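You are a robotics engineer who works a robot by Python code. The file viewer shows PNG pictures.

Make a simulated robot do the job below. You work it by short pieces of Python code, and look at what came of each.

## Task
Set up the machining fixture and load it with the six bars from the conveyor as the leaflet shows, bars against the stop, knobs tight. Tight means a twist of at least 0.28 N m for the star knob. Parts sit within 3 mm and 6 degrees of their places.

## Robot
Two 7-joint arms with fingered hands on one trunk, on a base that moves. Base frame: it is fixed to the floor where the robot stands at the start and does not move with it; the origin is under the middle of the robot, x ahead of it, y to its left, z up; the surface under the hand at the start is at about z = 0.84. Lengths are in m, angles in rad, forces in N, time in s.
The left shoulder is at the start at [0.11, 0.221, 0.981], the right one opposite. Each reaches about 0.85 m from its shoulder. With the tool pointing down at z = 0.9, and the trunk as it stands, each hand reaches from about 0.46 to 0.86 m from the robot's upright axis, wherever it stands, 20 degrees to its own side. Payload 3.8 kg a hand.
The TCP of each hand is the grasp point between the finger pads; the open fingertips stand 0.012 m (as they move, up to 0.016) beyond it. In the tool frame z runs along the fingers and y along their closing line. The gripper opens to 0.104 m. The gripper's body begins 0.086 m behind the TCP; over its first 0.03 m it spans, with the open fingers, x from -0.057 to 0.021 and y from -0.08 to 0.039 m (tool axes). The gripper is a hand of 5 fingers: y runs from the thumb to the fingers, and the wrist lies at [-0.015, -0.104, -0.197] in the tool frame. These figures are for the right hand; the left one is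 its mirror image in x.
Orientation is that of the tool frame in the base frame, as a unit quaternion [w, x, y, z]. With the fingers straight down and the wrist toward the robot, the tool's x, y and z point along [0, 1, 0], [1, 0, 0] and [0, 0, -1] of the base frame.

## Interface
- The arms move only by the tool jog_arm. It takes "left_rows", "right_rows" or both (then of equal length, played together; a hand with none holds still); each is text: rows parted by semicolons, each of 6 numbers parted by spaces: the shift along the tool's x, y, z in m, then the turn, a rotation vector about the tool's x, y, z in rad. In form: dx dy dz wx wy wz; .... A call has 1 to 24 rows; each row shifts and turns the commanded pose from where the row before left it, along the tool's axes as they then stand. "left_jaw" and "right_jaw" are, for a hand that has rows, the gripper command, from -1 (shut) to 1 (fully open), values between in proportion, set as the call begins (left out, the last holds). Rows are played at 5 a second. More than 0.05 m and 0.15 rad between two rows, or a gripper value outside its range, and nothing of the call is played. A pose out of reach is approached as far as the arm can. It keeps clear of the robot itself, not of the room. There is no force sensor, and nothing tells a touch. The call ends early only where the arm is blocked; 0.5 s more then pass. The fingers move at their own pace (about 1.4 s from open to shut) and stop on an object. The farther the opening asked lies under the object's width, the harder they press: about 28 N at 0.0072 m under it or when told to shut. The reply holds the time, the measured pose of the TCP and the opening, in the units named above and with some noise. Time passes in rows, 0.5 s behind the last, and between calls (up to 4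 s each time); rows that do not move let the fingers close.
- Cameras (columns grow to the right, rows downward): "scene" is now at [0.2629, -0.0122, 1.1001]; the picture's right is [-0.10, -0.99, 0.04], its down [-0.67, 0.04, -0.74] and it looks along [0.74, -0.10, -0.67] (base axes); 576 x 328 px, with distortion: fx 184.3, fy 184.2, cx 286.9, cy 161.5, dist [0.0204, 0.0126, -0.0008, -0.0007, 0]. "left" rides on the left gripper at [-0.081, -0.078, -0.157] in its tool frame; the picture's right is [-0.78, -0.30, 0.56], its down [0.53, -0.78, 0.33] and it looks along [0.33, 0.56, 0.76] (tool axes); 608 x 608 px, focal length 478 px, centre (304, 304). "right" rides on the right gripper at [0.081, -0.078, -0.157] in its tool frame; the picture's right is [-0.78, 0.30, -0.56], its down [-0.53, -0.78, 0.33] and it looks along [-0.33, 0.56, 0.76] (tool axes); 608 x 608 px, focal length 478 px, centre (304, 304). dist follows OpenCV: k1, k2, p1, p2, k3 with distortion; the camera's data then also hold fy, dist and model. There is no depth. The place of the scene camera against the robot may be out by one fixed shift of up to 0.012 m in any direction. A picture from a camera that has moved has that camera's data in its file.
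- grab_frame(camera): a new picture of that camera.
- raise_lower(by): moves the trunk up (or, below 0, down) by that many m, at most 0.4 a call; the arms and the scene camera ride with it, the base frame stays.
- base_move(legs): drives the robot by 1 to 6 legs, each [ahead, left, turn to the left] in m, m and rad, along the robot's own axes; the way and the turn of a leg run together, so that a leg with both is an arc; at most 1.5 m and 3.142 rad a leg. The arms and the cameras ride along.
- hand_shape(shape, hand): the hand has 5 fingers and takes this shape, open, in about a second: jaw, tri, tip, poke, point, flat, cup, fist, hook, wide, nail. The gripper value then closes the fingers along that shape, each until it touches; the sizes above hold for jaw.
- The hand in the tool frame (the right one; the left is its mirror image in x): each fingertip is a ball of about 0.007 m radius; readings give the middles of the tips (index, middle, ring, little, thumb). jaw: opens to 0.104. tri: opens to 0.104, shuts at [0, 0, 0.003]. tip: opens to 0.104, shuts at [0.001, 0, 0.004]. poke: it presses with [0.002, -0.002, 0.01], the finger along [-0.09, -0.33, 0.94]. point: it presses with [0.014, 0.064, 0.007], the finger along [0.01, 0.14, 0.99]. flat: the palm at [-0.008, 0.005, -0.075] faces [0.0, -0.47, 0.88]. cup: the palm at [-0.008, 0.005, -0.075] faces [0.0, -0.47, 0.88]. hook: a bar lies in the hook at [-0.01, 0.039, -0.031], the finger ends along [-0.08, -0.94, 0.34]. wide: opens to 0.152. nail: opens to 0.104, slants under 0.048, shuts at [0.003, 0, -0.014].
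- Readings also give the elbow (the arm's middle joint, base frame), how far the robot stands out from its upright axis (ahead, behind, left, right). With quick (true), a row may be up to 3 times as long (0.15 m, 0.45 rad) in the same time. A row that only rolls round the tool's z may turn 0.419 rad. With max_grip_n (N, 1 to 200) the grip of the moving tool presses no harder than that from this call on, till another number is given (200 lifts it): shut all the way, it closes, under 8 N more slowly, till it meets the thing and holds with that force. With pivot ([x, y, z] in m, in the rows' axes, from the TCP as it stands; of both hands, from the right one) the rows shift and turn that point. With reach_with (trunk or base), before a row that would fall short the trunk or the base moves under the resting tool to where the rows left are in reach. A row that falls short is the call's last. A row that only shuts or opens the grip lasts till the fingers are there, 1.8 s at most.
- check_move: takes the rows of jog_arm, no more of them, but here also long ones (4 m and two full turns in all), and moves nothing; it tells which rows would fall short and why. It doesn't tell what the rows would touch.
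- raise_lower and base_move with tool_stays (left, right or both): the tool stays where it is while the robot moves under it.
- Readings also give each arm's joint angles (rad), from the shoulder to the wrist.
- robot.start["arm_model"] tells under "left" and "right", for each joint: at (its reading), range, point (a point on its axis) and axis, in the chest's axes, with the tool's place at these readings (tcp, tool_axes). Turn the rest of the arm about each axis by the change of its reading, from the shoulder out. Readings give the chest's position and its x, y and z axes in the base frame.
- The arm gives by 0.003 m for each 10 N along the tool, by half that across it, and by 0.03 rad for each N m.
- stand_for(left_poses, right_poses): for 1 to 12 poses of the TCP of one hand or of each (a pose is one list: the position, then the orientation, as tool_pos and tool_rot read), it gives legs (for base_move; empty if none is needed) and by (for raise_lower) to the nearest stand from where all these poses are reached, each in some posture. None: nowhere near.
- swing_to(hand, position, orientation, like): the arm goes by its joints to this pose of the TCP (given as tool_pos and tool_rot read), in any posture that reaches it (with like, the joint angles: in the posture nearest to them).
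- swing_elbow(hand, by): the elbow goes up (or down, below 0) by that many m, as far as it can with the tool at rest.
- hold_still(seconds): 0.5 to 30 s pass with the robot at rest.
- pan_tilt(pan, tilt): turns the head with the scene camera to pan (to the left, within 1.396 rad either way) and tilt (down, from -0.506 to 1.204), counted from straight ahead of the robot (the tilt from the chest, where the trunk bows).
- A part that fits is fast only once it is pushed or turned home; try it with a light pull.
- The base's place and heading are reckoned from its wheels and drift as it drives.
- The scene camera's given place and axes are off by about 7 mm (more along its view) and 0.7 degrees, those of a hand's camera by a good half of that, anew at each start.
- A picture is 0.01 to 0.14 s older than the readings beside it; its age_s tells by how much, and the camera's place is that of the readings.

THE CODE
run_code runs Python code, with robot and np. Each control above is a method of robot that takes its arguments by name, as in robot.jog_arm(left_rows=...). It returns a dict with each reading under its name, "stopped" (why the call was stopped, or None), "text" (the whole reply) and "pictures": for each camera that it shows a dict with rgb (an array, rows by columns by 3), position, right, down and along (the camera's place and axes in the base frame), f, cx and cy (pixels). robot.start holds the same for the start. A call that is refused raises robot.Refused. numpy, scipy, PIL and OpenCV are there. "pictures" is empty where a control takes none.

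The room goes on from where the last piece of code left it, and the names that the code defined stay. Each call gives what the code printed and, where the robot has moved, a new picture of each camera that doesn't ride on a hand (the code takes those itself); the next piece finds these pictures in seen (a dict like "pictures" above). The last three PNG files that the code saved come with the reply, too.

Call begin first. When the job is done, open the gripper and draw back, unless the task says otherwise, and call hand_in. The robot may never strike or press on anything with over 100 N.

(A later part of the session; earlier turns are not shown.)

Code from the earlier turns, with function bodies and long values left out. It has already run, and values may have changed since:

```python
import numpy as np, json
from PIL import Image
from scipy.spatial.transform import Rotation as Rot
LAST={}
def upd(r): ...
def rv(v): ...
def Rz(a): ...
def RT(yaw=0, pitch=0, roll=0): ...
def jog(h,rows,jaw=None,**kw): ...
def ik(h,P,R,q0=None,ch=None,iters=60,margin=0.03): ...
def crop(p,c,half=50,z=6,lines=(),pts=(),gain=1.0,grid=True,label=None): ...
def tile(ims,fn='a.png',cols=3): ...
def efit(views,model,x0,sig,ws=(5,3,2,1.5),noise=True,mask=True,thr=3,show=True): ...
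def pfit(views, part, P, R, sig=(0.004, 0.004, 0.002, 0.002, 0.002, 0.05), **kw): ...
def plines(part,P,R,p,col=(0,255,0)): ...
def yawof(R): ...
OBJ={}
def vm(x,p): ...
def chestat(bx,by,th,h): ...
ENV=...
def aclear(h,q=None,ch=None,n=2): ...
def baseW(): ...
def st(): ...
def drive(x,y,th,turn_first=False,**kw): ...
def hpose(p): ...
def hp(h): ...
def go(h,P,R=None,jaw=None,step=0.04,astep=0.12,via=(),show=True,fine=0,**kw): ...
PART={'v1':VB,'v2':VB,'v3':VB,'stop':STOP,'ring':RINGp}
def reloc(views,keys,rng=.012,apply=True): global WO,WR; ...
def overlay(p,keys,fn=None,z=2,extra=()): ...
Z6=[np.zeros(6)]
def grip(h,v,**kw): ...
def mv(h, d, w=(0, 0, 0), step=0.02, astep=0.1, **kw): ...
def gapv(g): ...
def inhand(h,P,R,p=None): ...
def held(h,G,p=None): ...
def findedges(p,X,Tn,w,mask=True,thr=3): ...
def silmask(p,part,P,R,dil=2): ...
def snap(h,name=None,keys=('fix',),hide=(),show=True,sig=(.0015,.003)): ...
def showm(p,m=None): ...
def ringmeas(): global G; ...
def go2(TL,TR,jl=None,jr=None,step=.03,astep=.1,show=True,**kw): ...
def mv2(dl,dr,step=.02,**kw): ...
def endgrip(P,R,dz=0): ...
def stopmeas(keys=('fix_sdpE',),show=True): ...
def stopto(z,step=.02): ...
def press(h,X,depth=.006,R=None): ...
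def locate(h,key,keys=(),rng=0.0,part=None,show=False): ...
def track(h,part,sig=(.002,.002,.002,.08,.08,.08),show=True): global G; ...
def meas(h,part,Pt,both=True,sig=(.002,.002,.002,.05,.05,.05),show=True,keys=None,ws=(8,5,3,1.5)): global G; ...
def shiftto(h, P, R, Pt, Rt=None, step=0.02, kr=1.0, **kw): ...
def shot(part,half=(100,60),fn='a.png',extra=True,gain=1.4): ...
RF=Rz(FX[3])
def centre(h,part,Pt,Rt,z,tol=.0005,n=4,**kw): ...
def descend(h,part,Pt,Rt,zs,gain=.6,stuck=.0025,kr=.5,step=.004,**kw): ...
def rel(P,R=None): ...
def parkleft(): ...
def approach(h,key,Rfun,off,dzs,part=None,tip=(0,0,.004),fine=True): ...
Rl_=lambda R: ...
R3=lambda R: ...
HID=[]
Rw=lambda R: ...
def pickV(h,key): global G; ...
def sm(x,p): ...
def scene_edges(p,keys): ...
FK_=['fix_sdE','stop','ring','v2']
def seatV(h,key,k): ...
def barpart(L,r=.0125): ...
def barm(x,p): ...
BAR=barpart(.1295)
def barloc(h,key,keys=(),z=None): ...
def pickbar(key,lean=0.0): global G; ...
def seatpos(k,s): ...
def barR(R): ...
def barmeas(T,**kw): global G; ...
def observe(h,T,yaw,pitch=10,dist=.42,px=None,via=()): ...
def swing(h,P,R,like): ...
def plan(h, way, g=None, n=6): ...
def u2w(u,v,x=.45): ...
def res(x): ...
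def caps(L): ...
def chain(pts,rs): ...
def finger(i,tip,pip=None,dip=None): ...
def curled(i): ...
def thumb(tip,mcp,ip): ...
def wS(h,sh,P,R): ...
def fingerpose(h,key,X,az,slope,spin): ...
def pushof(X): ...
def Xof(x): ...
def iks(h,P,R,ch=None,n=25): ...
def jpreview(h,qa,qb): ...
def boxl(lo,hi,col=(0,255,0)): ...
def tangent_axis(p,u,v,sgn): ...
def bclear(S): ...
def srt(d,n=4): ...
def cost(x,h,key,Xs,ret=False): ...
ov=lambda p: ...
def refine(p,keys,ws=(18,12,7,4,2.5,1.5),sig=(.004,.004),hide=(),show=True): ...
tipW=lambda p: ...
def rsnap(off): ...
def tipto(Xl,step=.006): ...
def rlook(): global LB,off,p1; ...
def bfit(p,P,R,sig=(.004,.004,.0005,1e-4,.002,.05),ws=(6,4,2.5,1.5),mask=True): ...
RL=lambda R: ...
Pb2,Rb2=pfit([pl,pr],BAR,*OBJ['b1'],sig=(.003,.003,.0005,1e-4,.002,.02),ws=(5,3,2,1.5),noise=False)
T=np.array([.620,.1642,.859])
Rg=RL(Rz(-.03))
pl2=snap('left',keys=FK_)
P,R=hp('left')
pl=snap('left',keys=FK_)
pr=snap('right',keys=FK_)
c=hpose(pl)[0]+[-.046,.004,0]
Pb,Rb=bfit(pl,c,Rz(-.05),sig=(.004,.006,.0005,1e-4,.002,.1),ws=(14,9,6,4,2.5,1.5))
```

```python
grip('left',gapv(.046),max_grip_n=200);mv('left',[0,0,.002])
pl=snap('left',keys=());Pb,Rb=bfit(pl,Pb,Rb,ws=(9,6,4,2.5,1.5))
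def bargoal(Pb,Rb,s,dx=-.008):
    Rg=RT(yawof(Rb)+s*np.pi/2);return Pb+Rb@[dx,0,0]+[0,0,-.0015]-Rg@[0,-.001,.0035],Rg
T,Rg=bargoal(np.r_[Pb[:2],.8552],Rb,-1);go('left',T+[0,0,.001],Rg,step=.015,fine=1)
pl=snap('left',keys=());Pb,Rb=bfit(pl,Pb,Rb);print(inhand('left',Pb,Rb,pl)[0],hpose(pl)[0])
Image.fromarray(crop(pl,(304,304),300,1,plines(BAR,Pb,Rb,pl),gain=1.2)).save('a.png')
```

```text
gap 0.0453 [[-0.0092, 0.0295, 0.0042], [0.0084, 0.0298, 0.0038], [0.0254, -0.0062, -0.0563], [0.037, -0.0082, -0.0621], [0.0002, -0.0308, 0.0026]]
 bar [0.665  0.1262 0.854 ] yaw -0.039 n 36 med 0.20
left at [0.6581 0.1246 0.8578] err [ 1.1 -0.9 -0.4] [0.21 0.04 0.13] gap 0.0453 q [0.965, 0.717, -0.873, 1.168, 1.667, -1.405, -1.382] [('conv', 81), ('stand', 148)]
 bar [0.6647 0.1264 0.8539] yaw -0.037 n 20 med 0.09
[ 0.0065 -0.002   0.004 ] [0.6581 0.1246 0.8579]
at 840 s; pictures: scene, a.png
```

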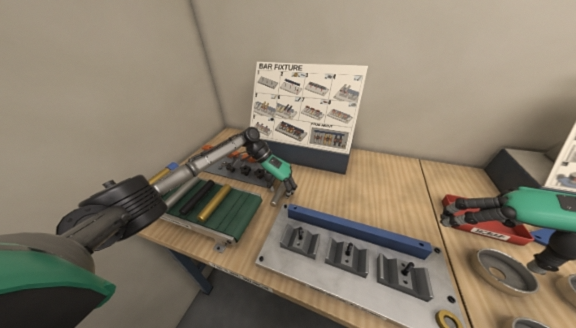

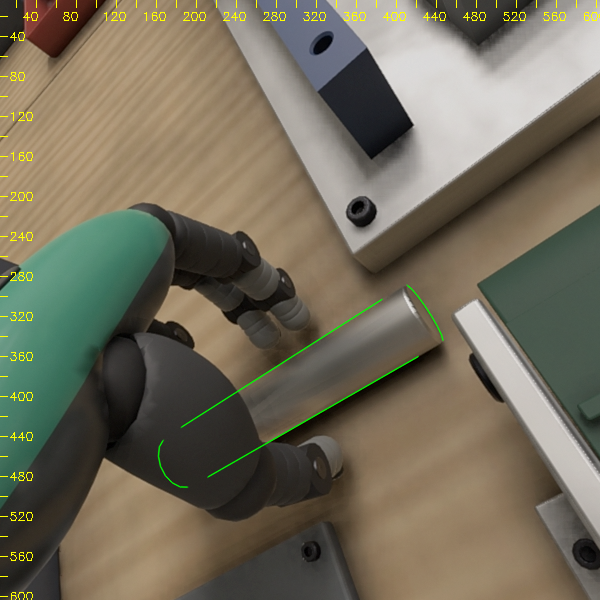

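```python
mv('left',[-.0015,.001,-.0027]);grip('left',-1,max_grip_n=200)
G=inhand('left',Pb,Rb);PART['b1']=BAR
def btrack(h='left',ws=(9,6,4,2.5,1.5)):
    global G
    p=snap(h,keys=());P,R=held(h,G,p);P,R=pfit([p],BAR,P,R,sig=(.002,.002,.002,1e-4,.05,.05),ws=ws,noise=False,show=False);R=barR(R);G=inhand(h,P,R,p)
    print(' G',np.round(G[0]*1e3,1),'axis',np.round(R[:,0],3),'P',P,'gap',LAST[h+'_finger_gap'],'med %.2f n %d'%(np.median(np.abs(efit.r)),len(efit.r)));return P,R,p
btrack();mv('left',[0,0,.015],step=.005);P,R,p=btrack();upd(robot.hold_still(seconds=2));P,R,p=btrack();print(LAST['left_fingertips'])
pr=snap('right',keys=FK_)
tile([crop(p,(304,380),150,2,plines(BAR,P,R,p),gain=1.2),crop(pr,P,75,4,plines(BAR,P,R,pr),gain=1.2)])
```

```text
gap 0.0133 [[-0.0081, 0.0129, 0.0039], [0.0039, 0.0126, 0.0046], [0.0248, -0.0066, -0.0604], [0.0359, -0.008, -0.0659], [-0.0005, -0.0211, 0.0027]]
 G [ 9.  -3.5  2.6] axis [ 0.998 -0.054 -0.014] P [0.6648 0.1289 0.8525] gap 0.0133 med 0.20 n 17
 G [ 7.9 -3.5  2.8] axis [ 0.996 -0.086 -0.038] P [0.6652 0.1306 0.8673] gap 0.0129 med 0.12 n 14
 G [ 7.8 -3.6  3.1] axis [ 0.996 -0.071 -0.052] P [0.6651 0.1307 0.8669] gap 0.0123 med 0.11 n 14
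[[-0.0103, 0.0119, 0.0035], [0.0088, 0.0132, 0.0039], [0.025, -0.0046, -0.0655], [0.0368, -0.0053, -0.0702], [-0.0009, -0.0204, 0.0036]]
 snap right [ 0.5  0.4 -0.6 -0.1  1.8 -0.7] n 967 med 0.33
at 850 s; pictures: scene, a.png
```

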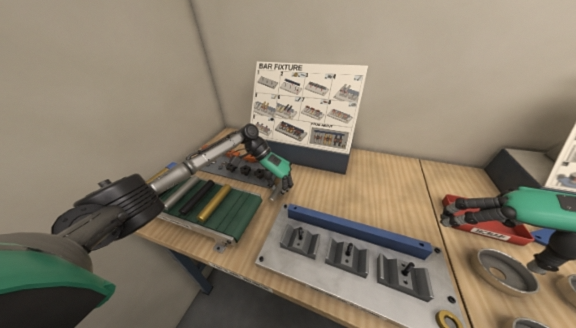

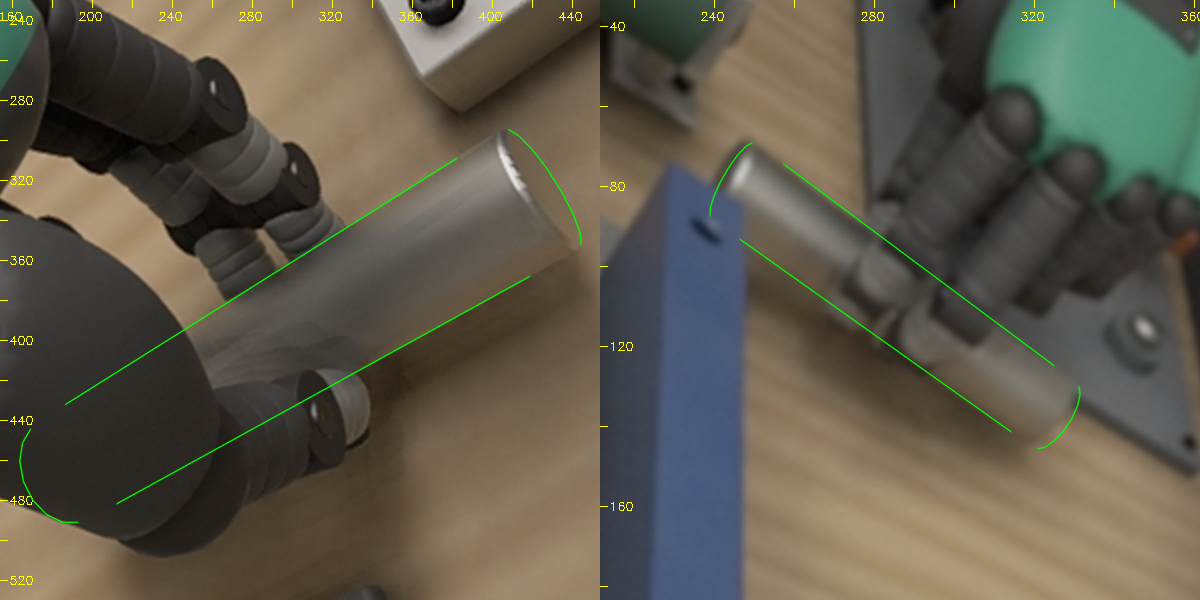

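```python
for i in range(4):
    P,R=barmeas(np.array([.665,.13,.8552]),show=False,keys=FK_);print(P,np.round(R[:,0],3),np.round(G[0]*1e3,1),LAST['left_fingertips'][:2],LAST['left_fingertips'][4],LAST['time'] if 'time' in LAST else '');upd(robot.hold_still(seconds=1.5))
print([k for k in LAST])
```

```text
[0.6624 0.1304 0.8672] [ 0.996 -0.07  -0.05 ] [ 7.7 -4.   2.7] [[-0.0103, 0.0119, 0.0035], [0.0088, 0.0132, 0.0039]] [-0.0009, -0.0204, 0.0036] 
[0.6624 0.1305 0.8672] [ 0.996 -0.069 -0.052] [ 7.7 -4.   2.7] [[-0.0103, 0.0119, 0.0035], [0.0088, 0.0132, 0.0039]] [-0.0009, -0.0204, 0.0036] 
[0.661  0.1297 0.8662] [ 0.983 -0.048 -0.18 ] [ 6.3 -3.3  3.8] [[-0.0049, 0.0125, 0.0035], [0.0098, 0.0101, 0.0028]] [-0.006, -0.0202, 0.0027] 
[0.662  0.1308 0.8656] [ 0.983 -0.082 -0.166] [ 7.3 -4.4  4.4] [[-0.0099, 0.0116, 0.004], [0.0077, 0.0121, 0.0051]] [-0.001, -0.0208, 0.0031] 
['stopped', 'clock', 'left_tool_pos', 'left_tool_rot', 'left_finger_gap', 'left_shape', 'left_fingertips', 'left_joint angles', 'left_elbow', 'right_tool_pos', 'right_tool_rot', 'right_finger_gap', 'right_shape', 'right_fingertips', 'right_joint angles', 'right_elbow', 'trunk travel left (down, up)', 'robot x, y, heading', 'stands out', 'chest position', 'chest axes', 'head pan, tilt', 'arm_model', 'taken', "left joints allow a turn about the tool's z of", "right joints allow a turn about the tool's z of", 'right hand out of reach, approached as far as the arm can', 'left hand out of reach, approached as far as the arm can']
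at 862 s; pictures: scene
```

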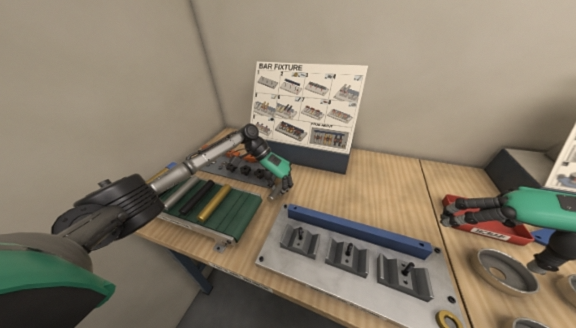

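```python
mv('left',[0,0,-.0105],step=.004);grip('left',gapv(.044),max_grip_n=200)
pl=snap('left',keys=());Pb,Rb=bfit(pl,np.array([.664,.13,.854]),Rz(-.06),ws=(12,8,6,4,2.5,1.5),sig=(.004,.004,.001,1e-4,.002,.06));print(inhand('left',Pb,Rb,pl)[0])
def regrasp(dx,gz=.001,force=18,s=-1):
    global Pb,Rb,G
    for i in range(2):
        pl=snap('left',keys=());Pb,Rb=bfit(pl,Pb,Rb,sig=(.004,.004,.001,1e-4,.002,.06));Rg=RT(yawof(Rb)+s*np.pi/2)
        T=Pb+Rb@[dx,0,0]-Rg@[0,-.0025,gz];e=T-hpose(pl)[0];print('  move',np.round(e*1e3,1))
        if np.linalg.norm(e)<.001:break
        mv('left',e,Rot.from_matrix(Rg@hpose(pl)[1].T).as_rotvec(),step=.006)
    grip('left',-1,max_grip_n=force);G=inhand('left',Pb,Rb)
def watch(n=4,dt=1.):
    for i in range(n):
        upd(robot.hold_still(seconds=dt));P,R=barmeas(np.array([.665,.13,.8552]),show=False,keys=FK_);f=np.round(np.array(LAST['left_fingertips'])[[0,1,4]]*1e3,1)
        print(P,np.round(R[:,0],3),np.round(G[0]*1e3,1),f.tolist())
    return P,R
regrasp(-.008,force=16);mv('left',[0,0,.015],step=.005);P,R=watch()
```

```text
gap 0.0442 [[-0.0087, 0.0293, 0.0037], [0.0083, 0.0284, 0.0039], [0.0251, -0.0071, -0.0561], [0.0365, -0.0082, -0.0637], [-0.0003, -0.0297, 0.0031]]
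 bar [0.6662 0.1305 0.8542] yaw -0.102 n 19 med 0.09
[ 0.0104 -0.0047  0.0055]
 bar [0.6663 0.1305 0.8542] yaw -0.102 n 19 med 0.08
  move [ 2.5  2.6 -4.4]
 bar [0.6652 0.1303 0.8542] yaw -0.104 n 24 med 0.20
  move [-0.3 -0.9 -0.2]
gap 0.0171 [[-0.0104, 0.0142, 0.0042], [0.0078, 0.0155, 0.0043], [0.0251, -0.0068, -0.0632], [0.0362, -0.0085, -0.0687], [-0.0005, -0.0202, 0.0031]]
[0.6632 0.1302 0.8679] [ 0.996 -0.083 -0.02 ] [ 7.3 -3.1  1.7] [[-8.6, 13.1, 4.4], [8.4, 14.6, 4.4], [-1.1, -20.0, 3.3]]
[0.6637 0.1298 0.868 ] [ 0.995 -0.1   -0.014] [ 7.8 -2.8  1.6] [[-7.6, 14.3, 4.4], [8.2, 14.5, 3.3], [-0.7, -20.1, 2.3]]
[0.6646 0.1295 0.8676] [ 0.994 -0.104 -0.045] [ 8.7 -2.6  2. ] [[-7.6, 14.3, 4.4], [8.2, 14.5, 3.3], [-0.7, -20.1, 2.3]]
[0.6646 0.1296 0.8679] [ 0.994 -0.1   -0.038] [ 8.7 -2.7  1.7] [[-8.4, 14.0, 3.9], [8.3, 15.0, 5.7], [-0.7, -20.1, 2.3]]
at 883 s; pictures: scene
```

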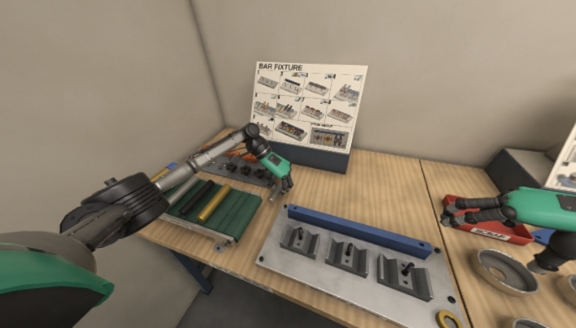

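```python
P,R=watch(2,2.)
for d in([0,-.06,0],[.0,.06,0]):mv('left',d,step=.015)
P,R=watch(2,1.)
mv('left',[0,-.02,0],[0,0,.1],step=.015);P,R=watch(2,2.)
```

```text
[0.6643 0.1299 0.8679] [ 0.993 -0.109 -0.038] [ 8.4 -2.9  1.7] [[-8.4, 14.0, 3.9], [8.8, 15.1, 4.6], [-0.7, -20.1, 2.3]]
[0.6643 0.1299 0.8679] [ 0.994 -0.108 -0.035] [ 8.3 -2.9  1.7] [[-8.4, 14.0, 3.9], [8.8, 15.1, 4.6], [-0.7, -20.1, 2.3]]
[0.6621 0.1313 0.8678] [ 0.986 -0.076 -0.145] [ 6.1 -3.7  1.4] [[-7.9, 14.5, 3.8], [8.8, 15.1, 4.6], [-0.3, -19.9, 3.4]]
[0.6618 0.1307 0.8659] [ 0.976 -0.092 -0.195] [ 5.9 -3.   3.4] [[-7.9, 14.5, 3.8], [8.8, 15.1, 4.6], [-0.3, -19.9, 3.4]]
[0.6615 0.1114 0.8659] [ 0.979 -0.007 -0.202] [ 5.9 -2.7  3.9] [[-7.9, 14.5, 3.8], [9.4, 14.2, 4.3], [-0.3, -19.9, 3.4]]
[0.6616 0.1114 0.866 ] [ 0.98  -0.007 -0.201] [ 5.9 -2.7  3.8] [[-7.9, 14.5, 3.8], [9.4, 14.2, 4.3], [-0.3, -19.9, 3.4]]
at 906 s; pictures: scene
```

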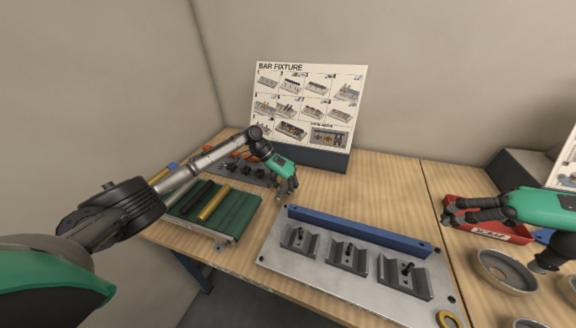

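```python
mv('left',[0,0,-.011],step=.004);grip('left',gapv(.044),max_grip_n=200)
pl=snap('left',keys=());Pb,Rb=bfit(pl,np.array([.664,.111,.854]),Rz(-.01),ws=(12,8,6,4,2.5,1.5),sig=(.004,.004,.001,1e-4,.002,.06))
regrasp(-.000,gz=.0005,force=17);mv('left',[0,0,.02],step=.005);P,R=watch(2)
for d in([0,-.06,0],[.0,.06,0],[.03,0,.0],[-.03,0,0]):mv('left',d,step=.015)
P,R=watch(2,1.)
mv('left',[0,-.02,0],[0,0,.1],step=.015);mv('left',[0,.02,0],[0,0,-.1],step=.015);P,R=watch(2,2.)
```

```text
gap 0.0427 [[-0.0087, 0.0305, 0.0044], [0.0082, 0.0286, 0.004], [0.0243, -0.0064, -0.0563], [0.0368, -0.0077, -0.0628], [0.0005, -0.03, 0.0029]]
 bar [0.6636 0.112  0.8543] yaw -0.039 n 18 med 0.09
 bar [0.6636 0.1121 0.8545] yaw -0.038 n 18 med 0.07
  move [ 6.1  0.7 -4.1]
 bar [0.6634 0.1128 0.8543] yaw -0.040 n 19 med 0.12
  move [ 0.1 -0.4  0.2]
gap 0.0166 [[-0.0096, 0.0138, 0.0038], [0.0092, 0.0141, 0.0037], [0.0238, -0.0067, -0.0643], [0.037, -0.0058, -0.0707], [0.0004, -0.0196, 0.0026]]
[0.6622 0.1115 0.8745] [ 0.999 -0.054 -0.   ] [-0.7 -2.9  1. ] [[-9.6, 13.8, 3.8], [9.2, 14.1, 3.7], [0.4, -19.6, 2.6]]
[0.6622 0.1115 0.8745] [ 0.999 -0.054 -0.   ] [-0.7 -2.9  1. ] [[-9.3, 13.1, 3.5], [8.9, 14.7, 3.4], [0.4, -19.6, 2.6]]
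[0.6615 0.1115 0.8737] [ 0.996 -0.077 -0.035] [ 0.1 -3.2  0.7] [[-8.0, 14.0, 3.6], [8.5, 14.2, 4.8], [-0.2, -19.9, 3.6]]
[0.6612 0.1116 0.8736] [ 0.998 -0.056 -0.031] [-0.2 -3.2  0.8] [[-8.9, 13.4, 4.0], [8.5, 14.2, 4.8], [0.6, -19.9, 2.7]]
[0.6628 0.1117 0.8744] [ 0.999 -0.028 -0.024] [-0.5 -3.4  0.5] [[-7.7, 12.7, 3.4], [8.1, 13.8, 4.1], [-1.4, -20.2, 3.8]]
[0.6633 0.1116 0.8744] [ 0.998 -0.056 -0.03 ] [ 0.  -3.3  0.5] [[-7.7, 12.7, 3.4], [8.1, 13.8, 4.1], [-0.1, -19.9, 3.0]]
at 940 s; pictures: scene
```

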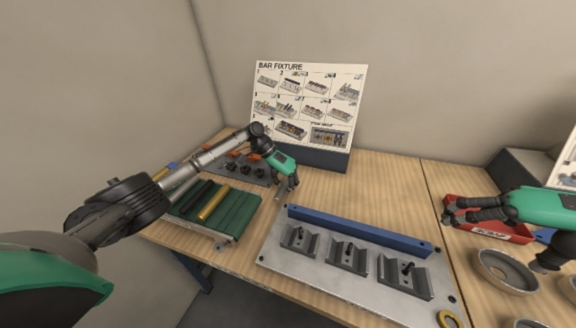

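```python
XB=-.018 # bar centre short of its final place at set-down
Tg=seatpos(0,-1)+[XB,0,0];Rg=RT(-np.pi/2);P,R=hp('left')
way=[(np.r_[P[:2],.975],R),(np.array([.56,.04,.975]),Rg),(np.r_[Tg[:2],.975]+[0,-.003,0],Rg),(Tg+[0,-.003,.009],Rg)]
for i in range(1,5):plan('left',way[:i],g=.025)
print(hp('right')[0],ENV.keys())
```

```text
plan q [ 1.13  0.73 -0.82  1.29  1.7  -1.56 -1.18] err 0.0000 [('table', 35), ('plate', 44), ('stop', 64), ('conv', 70)] | every row is in reach
 plan q [ 0.94  0.92 -0.81  1.87  1.68 -1.38 -0.81] err 0.0000 [('table', 35), ('plate', 44), ('stud1', 55), ('stop', 57)] | every row is in reach
 plan q [ 0.89  0.91 -0.87  2.19  1.54 -1.29 -0.5 ] err 0.0000 [('stud1', 25), ('table', 35), ('plate', 44), ('stop', 57)] | every row is in reach
 plan q [ 0.77  0.92 -0.94  2.13  1.43 -1.17 -0.59] err 0.0000 [('stud1', 1), ('plate', 30), ('table', 35), ('stud2', 38)] | every row is in reach
[ 0.5378 -0.3312  1.018 ] dict_keys(['table', 'stand', 'back', 'lwall', 'conv', 'plate', 'stud1', 'stud2', 'stud3', 'stop'])
at 944 s; pictures: scene
```

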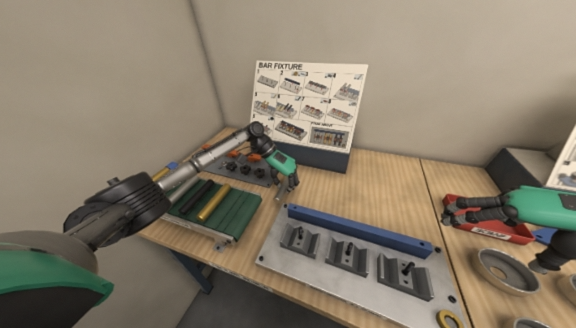

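```python
go('left',*way[2],via=way[:2],step=.015)
P,R=barmeas(Tg,keys=FK_);print(np.round(R[:,0],3),LAST['left_fingertips']);shot(BAR,(150,75))
```

```text
left at [ 0.4779 -0.0297  0.9757] err [0.7 0.1 0.7] [ 0.26  0.17 -0.22] gap 0.017 q [0.899, 0.918, -0.881, 2.183, 1.546, -1.286, -0.503] [('conv', 113), ('table', 181)]
 off mm [-1.   0.6 80. ] tilt [ 0.033 -0.009] yaw 0.014 G [-0.2 -3.1 -0.3] gap 0.017 med 0.27 n 37
[ 0.999  0.014 -0.033] [[-0.0095, 0.0143, 0.0044], [0.0092, 0.0144, 0.0042], [0.0266, -0.0039, -0.0656], [0.037, -0.0047, -0.0703], [-0.0016, -0.0204, 0.0029]]
at 952 s; pictures: scene, a.png
```

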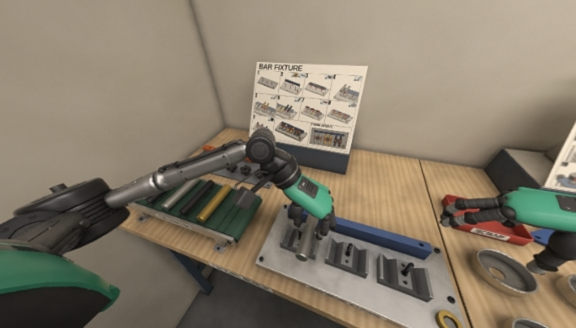

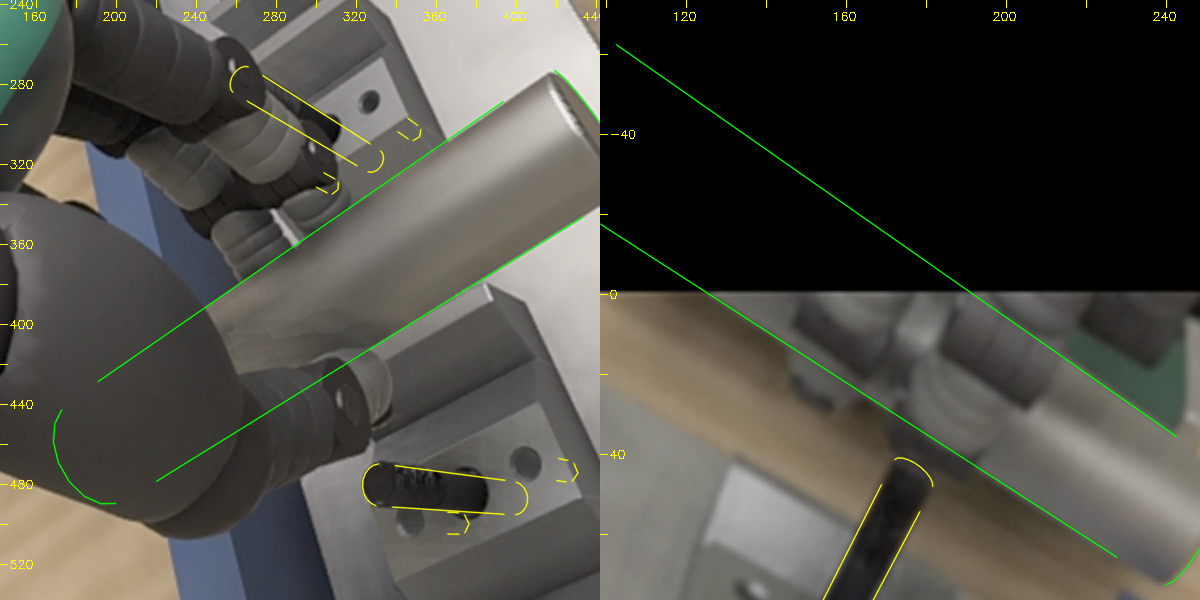

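```python
def bmeas(T,show=True):
    P,R=barmeas(T,keys=FK_,show=False)
    if show:print(' off',np.round((P-T)*1e3,1),'axis',np.round(R[:,0],3),'G',np.round(G[0]*1e3,1),'gap',LAST['left_finger_gap'],'med %.2f n %d'%(np.median(np.abs(efit.r)),len(efit.r)))
    return P,R
def bdown(T,zs,tilt=-.02):
    P,R=meas.last[:2]
    for z in zs:
        Rt=RF@rv([0,-tilt,0]);w=Rot.from_matrix(Rt@R.T).as_rotvec();w[0]=0;w*=.6
        d=np.r_[.8*(T-P)[:2],T[2]+z-P[2]];mv('left',d,w,step=.012 if z>.02 else .005);P,R=bmeas(T)
    return P,R
P,R=bdown(Tg,[.05,.025,.012]);shot(BAR,(150,75))
```

```text
off [-0.4 -0.3 50.3] axis [ 1.   -0.03  0.  ] G [ 0.  -3.2 -0.8] gap 0.0163 med 0.17 n 40
 off [ 0.3 -0.7 24.4] axis [ 0.999  0.008 -0.041] G [ 0.2 -3.  -0.6] gap 0.0171 med 0.26 n 49
 off [-0.8 -0.7 12.9] axis [ 1.    -0.005 -0.023] G [ 0.3 -2.7 -0.3] gap 0.0171 med 0.28 n 44
at 962 s; pictures: scene, a.png
```

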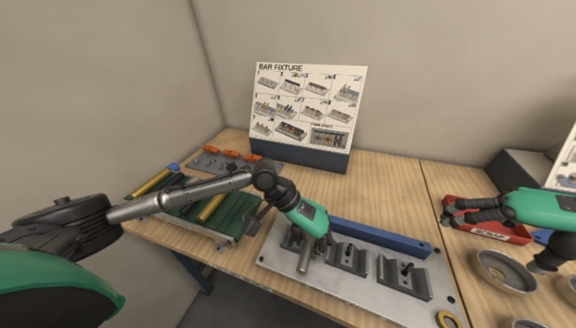

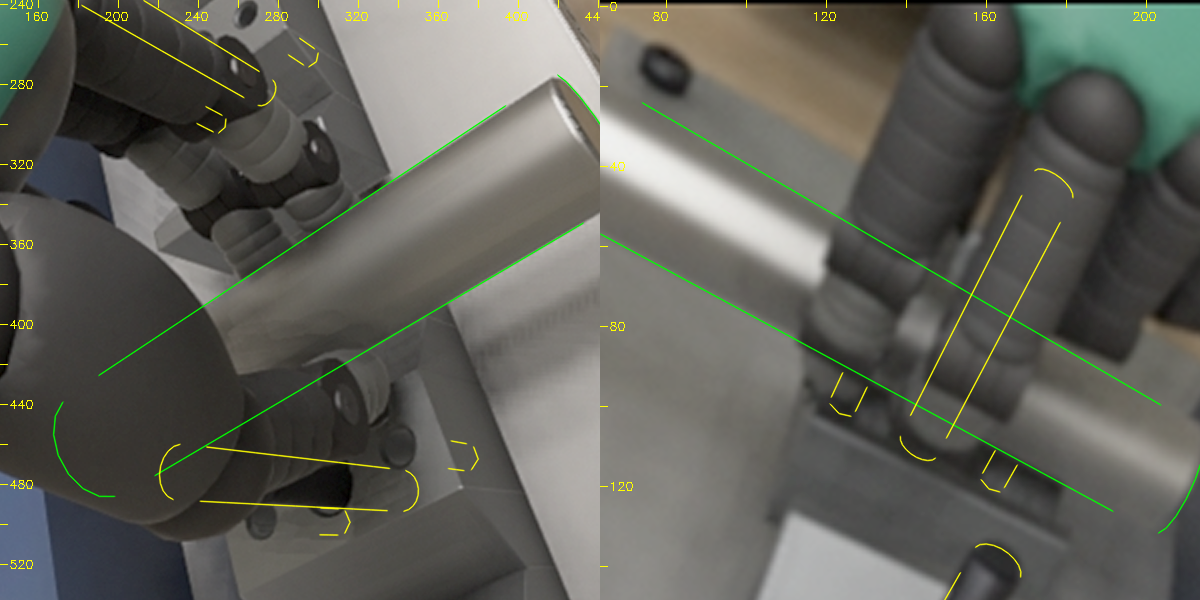

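```python
P,R=bdown(Tg,[.007]);print(LAST['left_fingertips'])
for f in(8,4,2):
    grip('left',-1,max_grip_n=f);P,R=bmeas(Tg)
    if P[2]-Tg[2]<.002:break
shot(BAR,(150,75))
```

```text
off [-0.7 -0.7  9.4] axis [ 0.999 -0.036 -0.021] G [-0.3 -2.8 -0.1] gap 0.0162 med 0.33 n 47
[[-0.0091, 0.0132, 0.0053], [0.0085, 0.0148, 0.0038], [0.0266, -0.0039, -0.0656], [0.037, -0.0047, -0.0703], [0.0001, -0.0191, 0.0036]]
gap 0.0177 [[-0.0095, 0.0144, 0.0044], [0.009, 0.0134, 0.0036], [0.0266, -0.0039, -0.0656], [0.037, -0.0047, -0.0703], [-0.0012, -0.0196, 0.0032]]
 off [-0.9 -0.1  8.7] axis [ 0.998  0.011 -0.061] G [-0.6 -3.2  0.2] gap 0.0177 med 0.38 n 45
gap 0.0189 [[-0.0095, 0.0144, 0.0044], [0.0094, 0.0151, 0.0038], [0.0252, -0.0053, -0.0646], [0.0362, -0.006, -0.0702], [0.0001, -0.0209, 0.0035]]
 off [-0.2  0.4  8.3] axis [ 0.997 -0.021 -0.08 ] G [-0.1 -3.7  0.7] gap 0.0189 med 0.42 n 45
gap 0.0188 [[-0.0094, 0.0135, 0.0049], [0.0094, 0.0151, 0.0038], [0.0244, -0.006, -0.0624], [0.0369, -0.007, -0.067], [0.0001, -0.0209, 0.0035]]
 off [-1.4  3.7  6.2] axis [ 0.994  0.008 -0.106] G [-1.2 -7.5  3.2] gap 0.0188 med 0.59 n 28
at 972 s; pictures: scene, a.png
```

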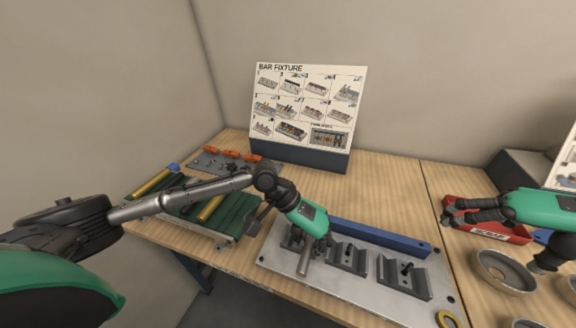

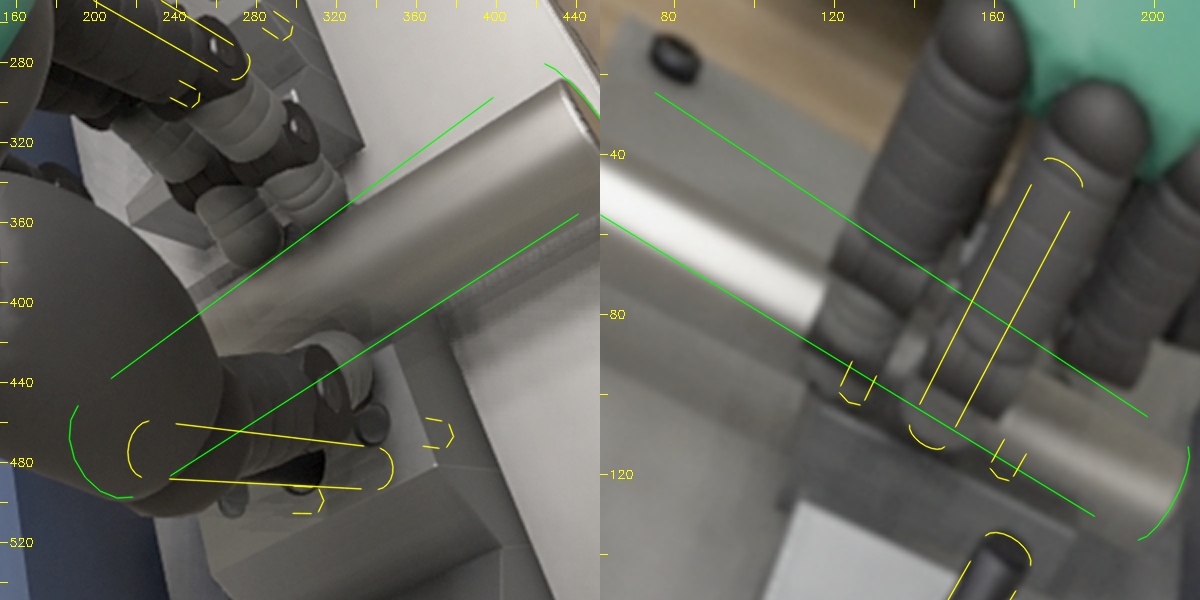

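```python
grip('left',gapv(.034),max_grip_n=200);mv('left',[-.003,0,.06],step=.012)
def seatfit(k,s,x0,hands=('left','right'),show=True):
    T=seatpos(k,s);hd=[(BAR,T+[x0,0,0],RF)]+HID;vs=[snap(h,keys=FK_,hide=hd,show=False) for h in hands]
    P,R=pfit(vs,BAR,T+[x0,0,0],RF,sig=(.004,.001,.001,1e-4,.01,.01),ws=(7,4,2.5,1.5),noise=False,show=False)
    if show:print(' seat off',np.round((P-T)*1e3,1),'axis',np.round(R[:,0],3),'sd',np.round(efit.sd[:3]*1e3,1),'med %.2f n %d'%(np.median(np.abs(efit.r)),len(efit.r)))
    meas.last=(P,R,vs);return P,R
P,R=seatfit(0,-1,XB);shot(BAR,(150,100))
```

```text
gap 0.038 [[-0.0086, 0.0242, 0.0042], [0.0072, 0.0243, 0.0043], [0.0257, -0.0075, -0.0555], [0.0371, -0.0086, -0.0622], [-0.0004, -0.0277, 0.0024]]
 seat off [-19.    0.1  -0.1] axis [ 1.    -0.006 -0.002] sd [0.1 0.1 0.1] med 0.20 n 67
at 978 s; pictures: scene, a.png
```

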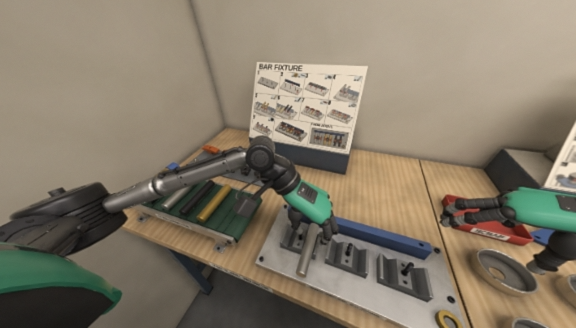

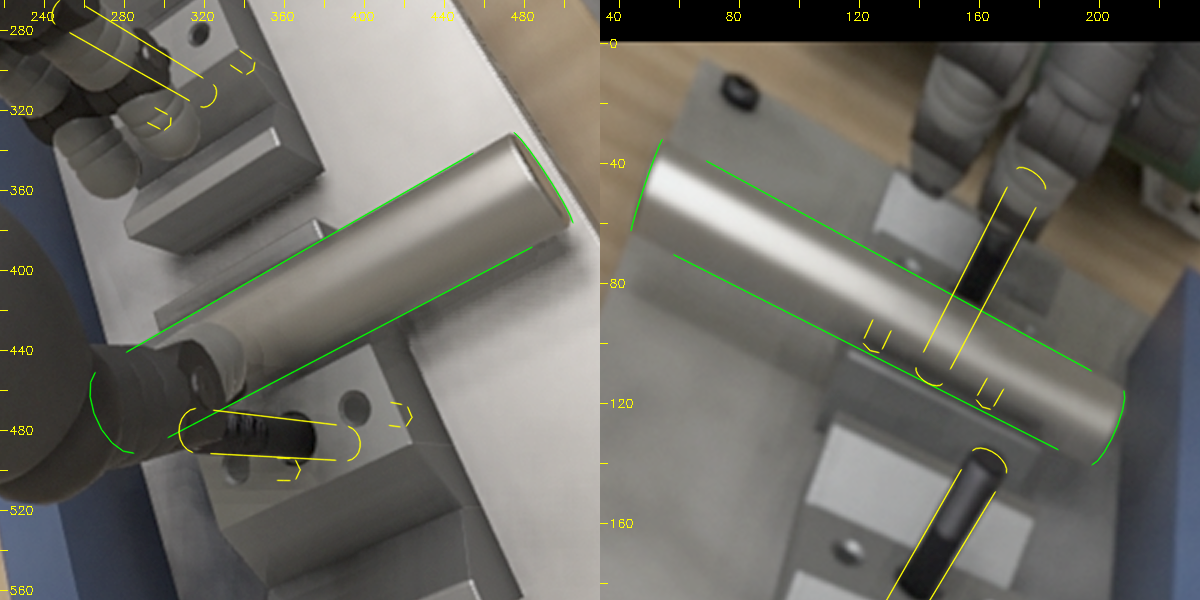

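```python
OBJ['b1']=(P,RF);mv('left',[0,0,.02]);b=baseW();drive(b[0]-.08,b[1],b[2])
observe('right',[.48,-.04,.89],72,10,.42)
a1=snap('left',keys=());a2=snap('right',keys=())
for a in(a1,a2):a['occ']|=silmask(a,BAR,*OBJ['b1'],4)
x=reloc([a1,a2],FK_);st()
tile([overlay(a1,FK_+['b1'],z=1),overlay(a2,FK_+['b1'],z=1)])
```

```text
observer right [ 0.4867 -0.2722  1.0175] [('stud3', 80), ('stud2', 116)] [('stud3', 262), ('stop', 281)] [-0. -1.  1.]
fit [ 0.0002  0.0002 -0.0001  0.0003] sd*1e3 [0.38 0.38 0.31 0.71] n 1075 med px 0.32 inl 0.80
left [ 0.3945 -0.0287  0.9824] z [ 0.0122  0.0002 -0.9999] gap 0.0362 q [0.888, 0.927, -0.859, 2.208, 1.543, -1.288, -0.49] elb [0.2336 0.3432 1.0939] [('conv', 172), ('lwall', 201)] [('stud1', 96), ('stud2', 106)]
right [ 0.4865 -0.2732  1.0187] z [ 0.0558  0.1628 -0.9851] gap 0.0971 q [1.447, 1.272, -1.393, 1.965, 2.032, -0.918, -0.754] elb [ 0.1844 -0.5908  1.1944] [('stud3', 262), ('stop', 281)] [('stud3', 80), ('stud2', 119)]
base [ 0.0408 -0.099  -0.0026] chest [ 0.0357 -0.1008  1.2146] pitch 0.078 trunk [-0.286, 0.171] out [0.506, 0.375, 0.516, 0.561] t 984.1
at 985 s; pictures: scene, a.png
```

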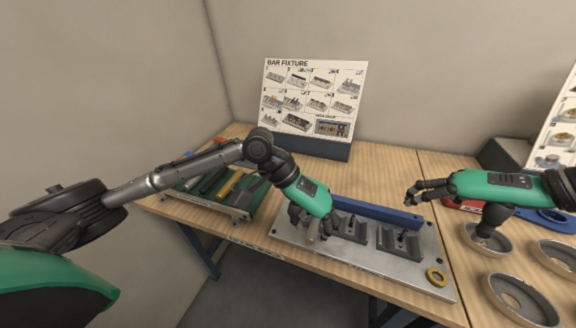

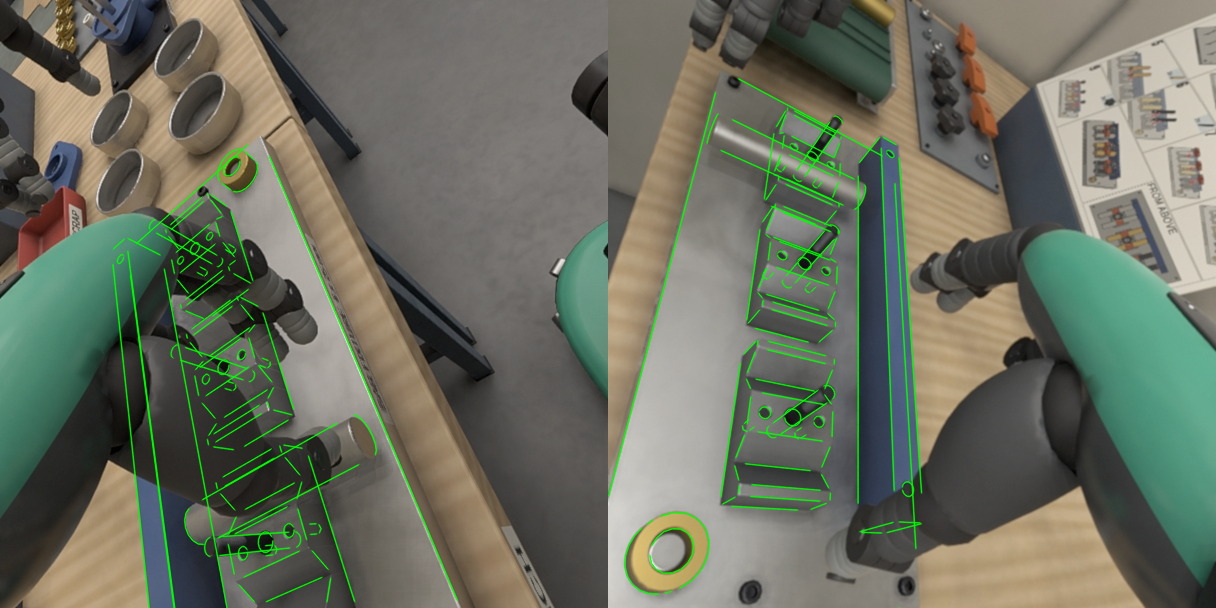

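```python
def pushbar(k,s,x0,yaw=None,over=.003):
    # fingertip pushes the bar's front end until the rear end is at the stop
    T=seatpos(k,s);Rg=RT(s*np.pi/2 if yaw is None else yaw);ax=RF[:,0]
    jog('left',Z6,jaw=gapv(.004),max_grip_n=200);f=np.array(LAST['left_fingertips'])[:2];t=f[np.argmax(f@Rg.T@ax)]
    A=T+ax*(x0-.065-.007-.009)-Rg@t;B=T+ax*(-.065-.0068+over)-Rg@t
    go('left',A+[0,0,.035],Rg,step=.025,show=False);p=snap('left',keys=FK_,show=False);off=hpose(p)[0]-p['raw_hp'][0]
    go('left',A-off,Rg,step=.012,show=False);r=go('left',B-off,Rg,step=.004,show=False)
    print(' pushed; off',np.round(off*1e3,1),'hand err',np.round((hp('left')[0]+off-B)*1e3,1),'tip',t,'->',LAST['left_fingertips'][:2],r.get('stopped'))
    mv('left',[-.008,0,0],step=.004);mv('left',[0,0,.05],step=.02)
pushbar(0,-1,-.019);P,R=seatfit(0,-1,0);shot(BAR,(150,100))
```

```text
pushed; off [0.5 0.1 0.8] hand err [-0.1  1.7 -0.1] tip [0.0101 0.0086 0.0036] -> [[-0.0091, 0.0079, 0.0044], [0.0101, 0.0086, 0.0036]] None
 seat off [-1.2 -0.1  0.2] axis [ 1.    -0.003 -0.   ] sd [0.2 0.2 0.2] med 0.18 n 37
at 997 s; pictures: scene, a.png
```

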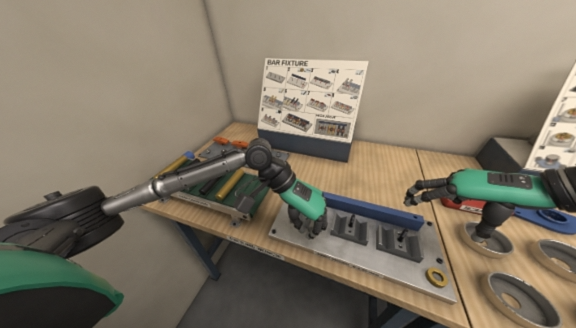

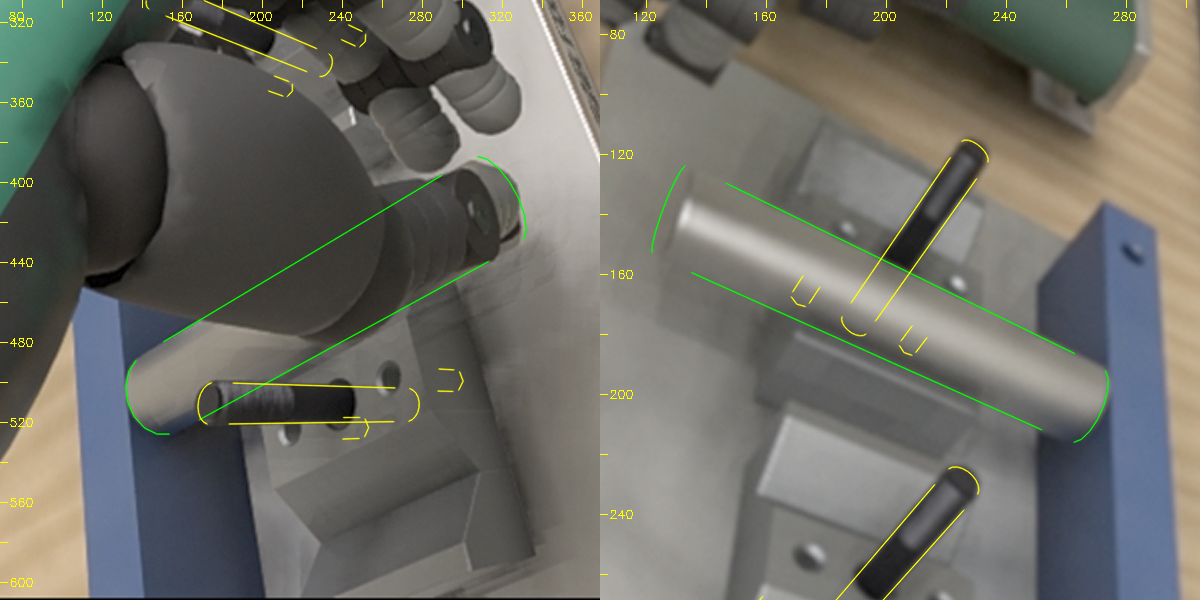

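```python
pushbar(0,-1,-.002,over=.006);P,R=seatfit(0,-1,0)
vs=meas.last[2];E1=P+R@[.065,0,0];E2=P-R@[.065,0,0]
tile([crop(vs[0],E1,40,5,plines(BAR,P,R,vs[0]),gain=1.3),crop(vs[1],E1,25,8,plines(BAR,P,R,vs[1]),gain=1.3),crop(vs[1],E2,25,8,plines(BAR,P,R,vs[1]),gain=1.3)])
```

```text
pushed; off [ 0.6  0.3 -0. ] hand err [-3.6 -1.2  0.2] tip [0.008  0.009  0.0042] -> [[-0.0091, 0.0079, 0.0044], [0.008, 0.009, 0.0042]] None
 seat off [-0.5 -0.5  0.5] axis [ 1.     0.006 -0.007] sd [0.2 0.2 0.2] med 0.18 n 37
at 1007 s; pictures: scene, a.png
```

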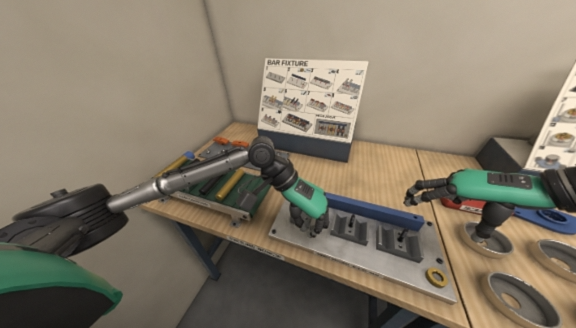

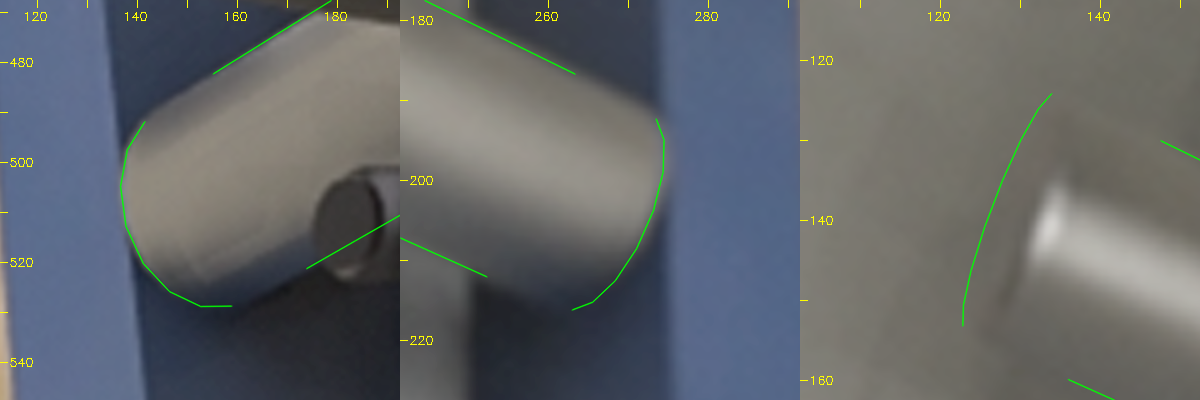

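```python
OBJ['b1']=(seatpos(0,-1),RF);HID0=list(HID);print(len(HID),[ (h[1]) for h in HID]);HID=HID0+[(BAR,*OBJ['b1'])]
for k in('b2','b3','b4','b5','b6'):print(k,OBJ[k][0],round(yawof(OBJ[k][1]),3))
P,R=hp('left');Pb=OBJ['b4'][0]
way=[(np.array([.47,0,1.03]),R),(np.array([.55,.12,1.05]),RT(0)),(np.array([.53,.3,1.03]),RT(np.pi/2)),(Pb+[0,0,.05],RT(np.pi/2)),(Pb,RT(np.pi/2)),(Pb+[0,0,.06],RT(np.pi/2)),(np.array([.477,.03,.985]),RT(np.pi/2)),(np.array([.477,.03,.905]),RT(np.pi/2)),(np.array([.387,.02,.90]),RT(np.pi/2))]
for i in range(1,len(way)+1):plan('left',way[:i],g=.044)
```

```text
0 []
b2 [0.506  0.2688 0.9243] 0.0
b3 [0.506  0.3331 0.9243] 0.0
b4 [0.506  0.3965 0.9243] 0.0
b5 [0.506  0.4592 0.9243] 0.0
b6 [0.506  0.5244 0.9243] 0.0
 plan q [ 1.06  0.82 -0.81  1.9   1.68 -1.46 -0.64] err 0.0000 [('stud1', 63), ('stud2', 88), ('plate', 88), ('stop', 133)] | every row is in reach
 plan q [ 1.08  1.04 -0.82  2.06  0.94 -1.49  0.83] err 0.0000 [('stud1', 63), ('stud2', 88), ('plate', 88), ('conv', 103)] | every row is in reach
 plan q [ 1.64  1.11 -1.52  1.75  1.02 -1.98  2.08] err 0.0000 [('stud1', 63), ('conv', 81), ('stud2', 88), ('plate', 88)] | every row is in reach
 plan q [ 1.56  1.32 -1.58  1.72  0.94 -1.74  1.96] err 0.0000 [('conv', 25), ('stud1', 63), ('stud2', 88), ('plate', 88)] | every row is in reach
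 plan q [ 1.48  1.29 -1.63  1.69  0.91 -1.64  2.02] err 0.0000 [('conv', -25), ('stud1', 63), ('table', 69), ('stud2', 88)] | every row is in reach
 plan q [ 1.58  1.32 -1.57  1.72  0.95 -1.76  1.94] err 0.0000 [('conv', -25), ('stud1', 63), ('table', 69), ('stud2', 88)] | every row is in reach
 plan q [ 1.82  0.48 -1.84  1.8   1.5  -1.98  2.85] err 0.0000 [('conv', -25), ('stud1', 38), ('table', 69), ('stud2', 88)] | every row is in reach
 plan q [ 1.69  0.44 -1.93  1.74  1.39 -1.86  2.89] err 0.0000 [('conv', -25), ('stud1', 2), ('plate', 30), ('table', 50)] | every row is in reach
 plan q [ 1.52  0.56 -1.78  1.99  1.31 -1.98  2.97] err 0.0331 [('conv', -25), ('stud1', 2), ('plate', 26), ('table', 45)] | every row is in reach
at 1014 s; pictures: scene
```

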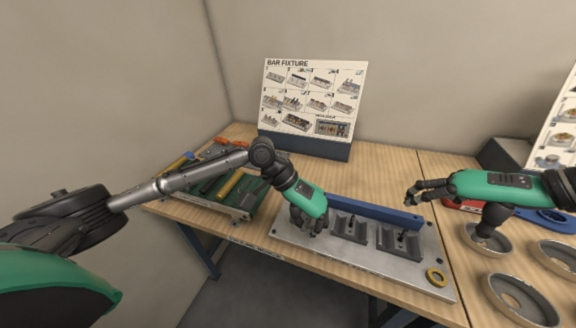

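```python
for by in(-.10,-.16,-.22,-.28):
    ch=chestat(.041,by,0,.2)
    print(by,[np.round(ik('left',np.array(X),RT(np.pi/2),np.array([1.5,.8,-1.6,1.8,1.2,-1.7,2.5]),ch)[0],2) for X in([.477,.03,.985],[.477,.03,.905],[.506,.3965,.925])],ik('left',np.array([.506,.3965,.925]),RT(np.pi/2),np.array([1.5,.8,-1.6,1.8,1.2,-1.7,2.5]),ch)[1])
```

```text
-0.1 [array([ 1.86,  0.46, -1.88,  1.8 ,  1.53, -1.95,  2.85]), array([ 1.55,  0.46, -1.76,  1.74,  1.26, -1.98,  2.85]), array([ 1.57,  1.28, -1.72,  1.69,  0.94, -1.63,  2.03])] 0.0
-0.16 [array([ 1.85,  0.65, -1.87,  1.9 ,  1.43, -1.96,  2.76]), array([ 1.52,  0.65, -1.73,  1.84,  1.17, -1.98,  2.76]), array([ 1.56,  1.33, -1.71,  1.56,  0.93, -1.53,  1.89])] 0.0
-0.22 [array([ 1.82,  0.84, -1.84,  1.97,  1.32, -1.97,  2.64]), array([ 1.51,  0.83, -1.73,  1.91,  1.1 , -1.94,  2.65]), array([ 1.55,  1.34, -1.7 ,  1.39,  0.94, -1.42,  1.75])] 0.0
-0.28 [array([ 1.75,  1.03, -1.76,  1.99,  1.19, -1.98,  2.48]), array([ 1.53,  1.  , -1.74,  1.94,  1.04, -1.87,  2.52]), array([ 1.54,  1.31, -1.69,  1.17,  0.97, -1.3 ,  1.59])] 0.0
at 1014 s; pictures: none, as the robot has not moved
```

```python
go('left',np.array([.50,.10,1.04]),RT(-1.),via=[(np.array([.44,-.02,1.02]),RT(-np.pi/2))],jaw=gapv(.044),show=False)
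drive(.041,-.20,0)
def rereg(T,ly=-60,ry=72,keys=None,left=True,show=True):
    if left:observe('left',T,ly,10,.42)
    observe('right',T,ry,10,.42);vs=[snap(h,keys=()) for h in(('left','right') if left else('right',))]
    for a in vs:
        for hd in HID:a['occ']|=silmask(a,*hd,4)
    reloc(vs,keys or FK_);print('base',baseW())
    if show:tile([overlay(a,keys or FK_,z=1) for a in vs])
rereg([.49,-.06,.89])
Pb=OBJ['b4'][0];way=[(np.array([.55,.15,1.05]),RT(0)),(np.array([.53,.3,1.03]),RT(np.pi/2)),(Pb+[0,0,.05],RT(np.pi/2))];plan('left',way)
```

```text
observer left [0.4481 0.1685 1.0174] [('conv', 59), ('stud1', 132)] [('conv', 215), ('lwall', 232)] [-1.  2.  1.]
 observer right [ 0.4967 -0.2922  1.0175] [('stud3', 78), ('stop', 116)] [('stud3', 271), ('stop', 284)] [-1.  0.  0.]
fit [-0.0005  0.0001 -0.0003  0.0013] sd*1e3 [0.39 0.37 0.31 0.66] n 1587 med px 0.30 inl 0.81
base [ 0.0405 -0.2009 -0.0098]
 plan q [-0.57  2.3  -0.06  1.48  1.6  -1.01  1.9 ] err 0.0000 [('conv', 25), ('table', 119), ('stop', 147), ('stud1', 153)] | every row is in reach
at 1026 s; pictures: scene, a.png
```

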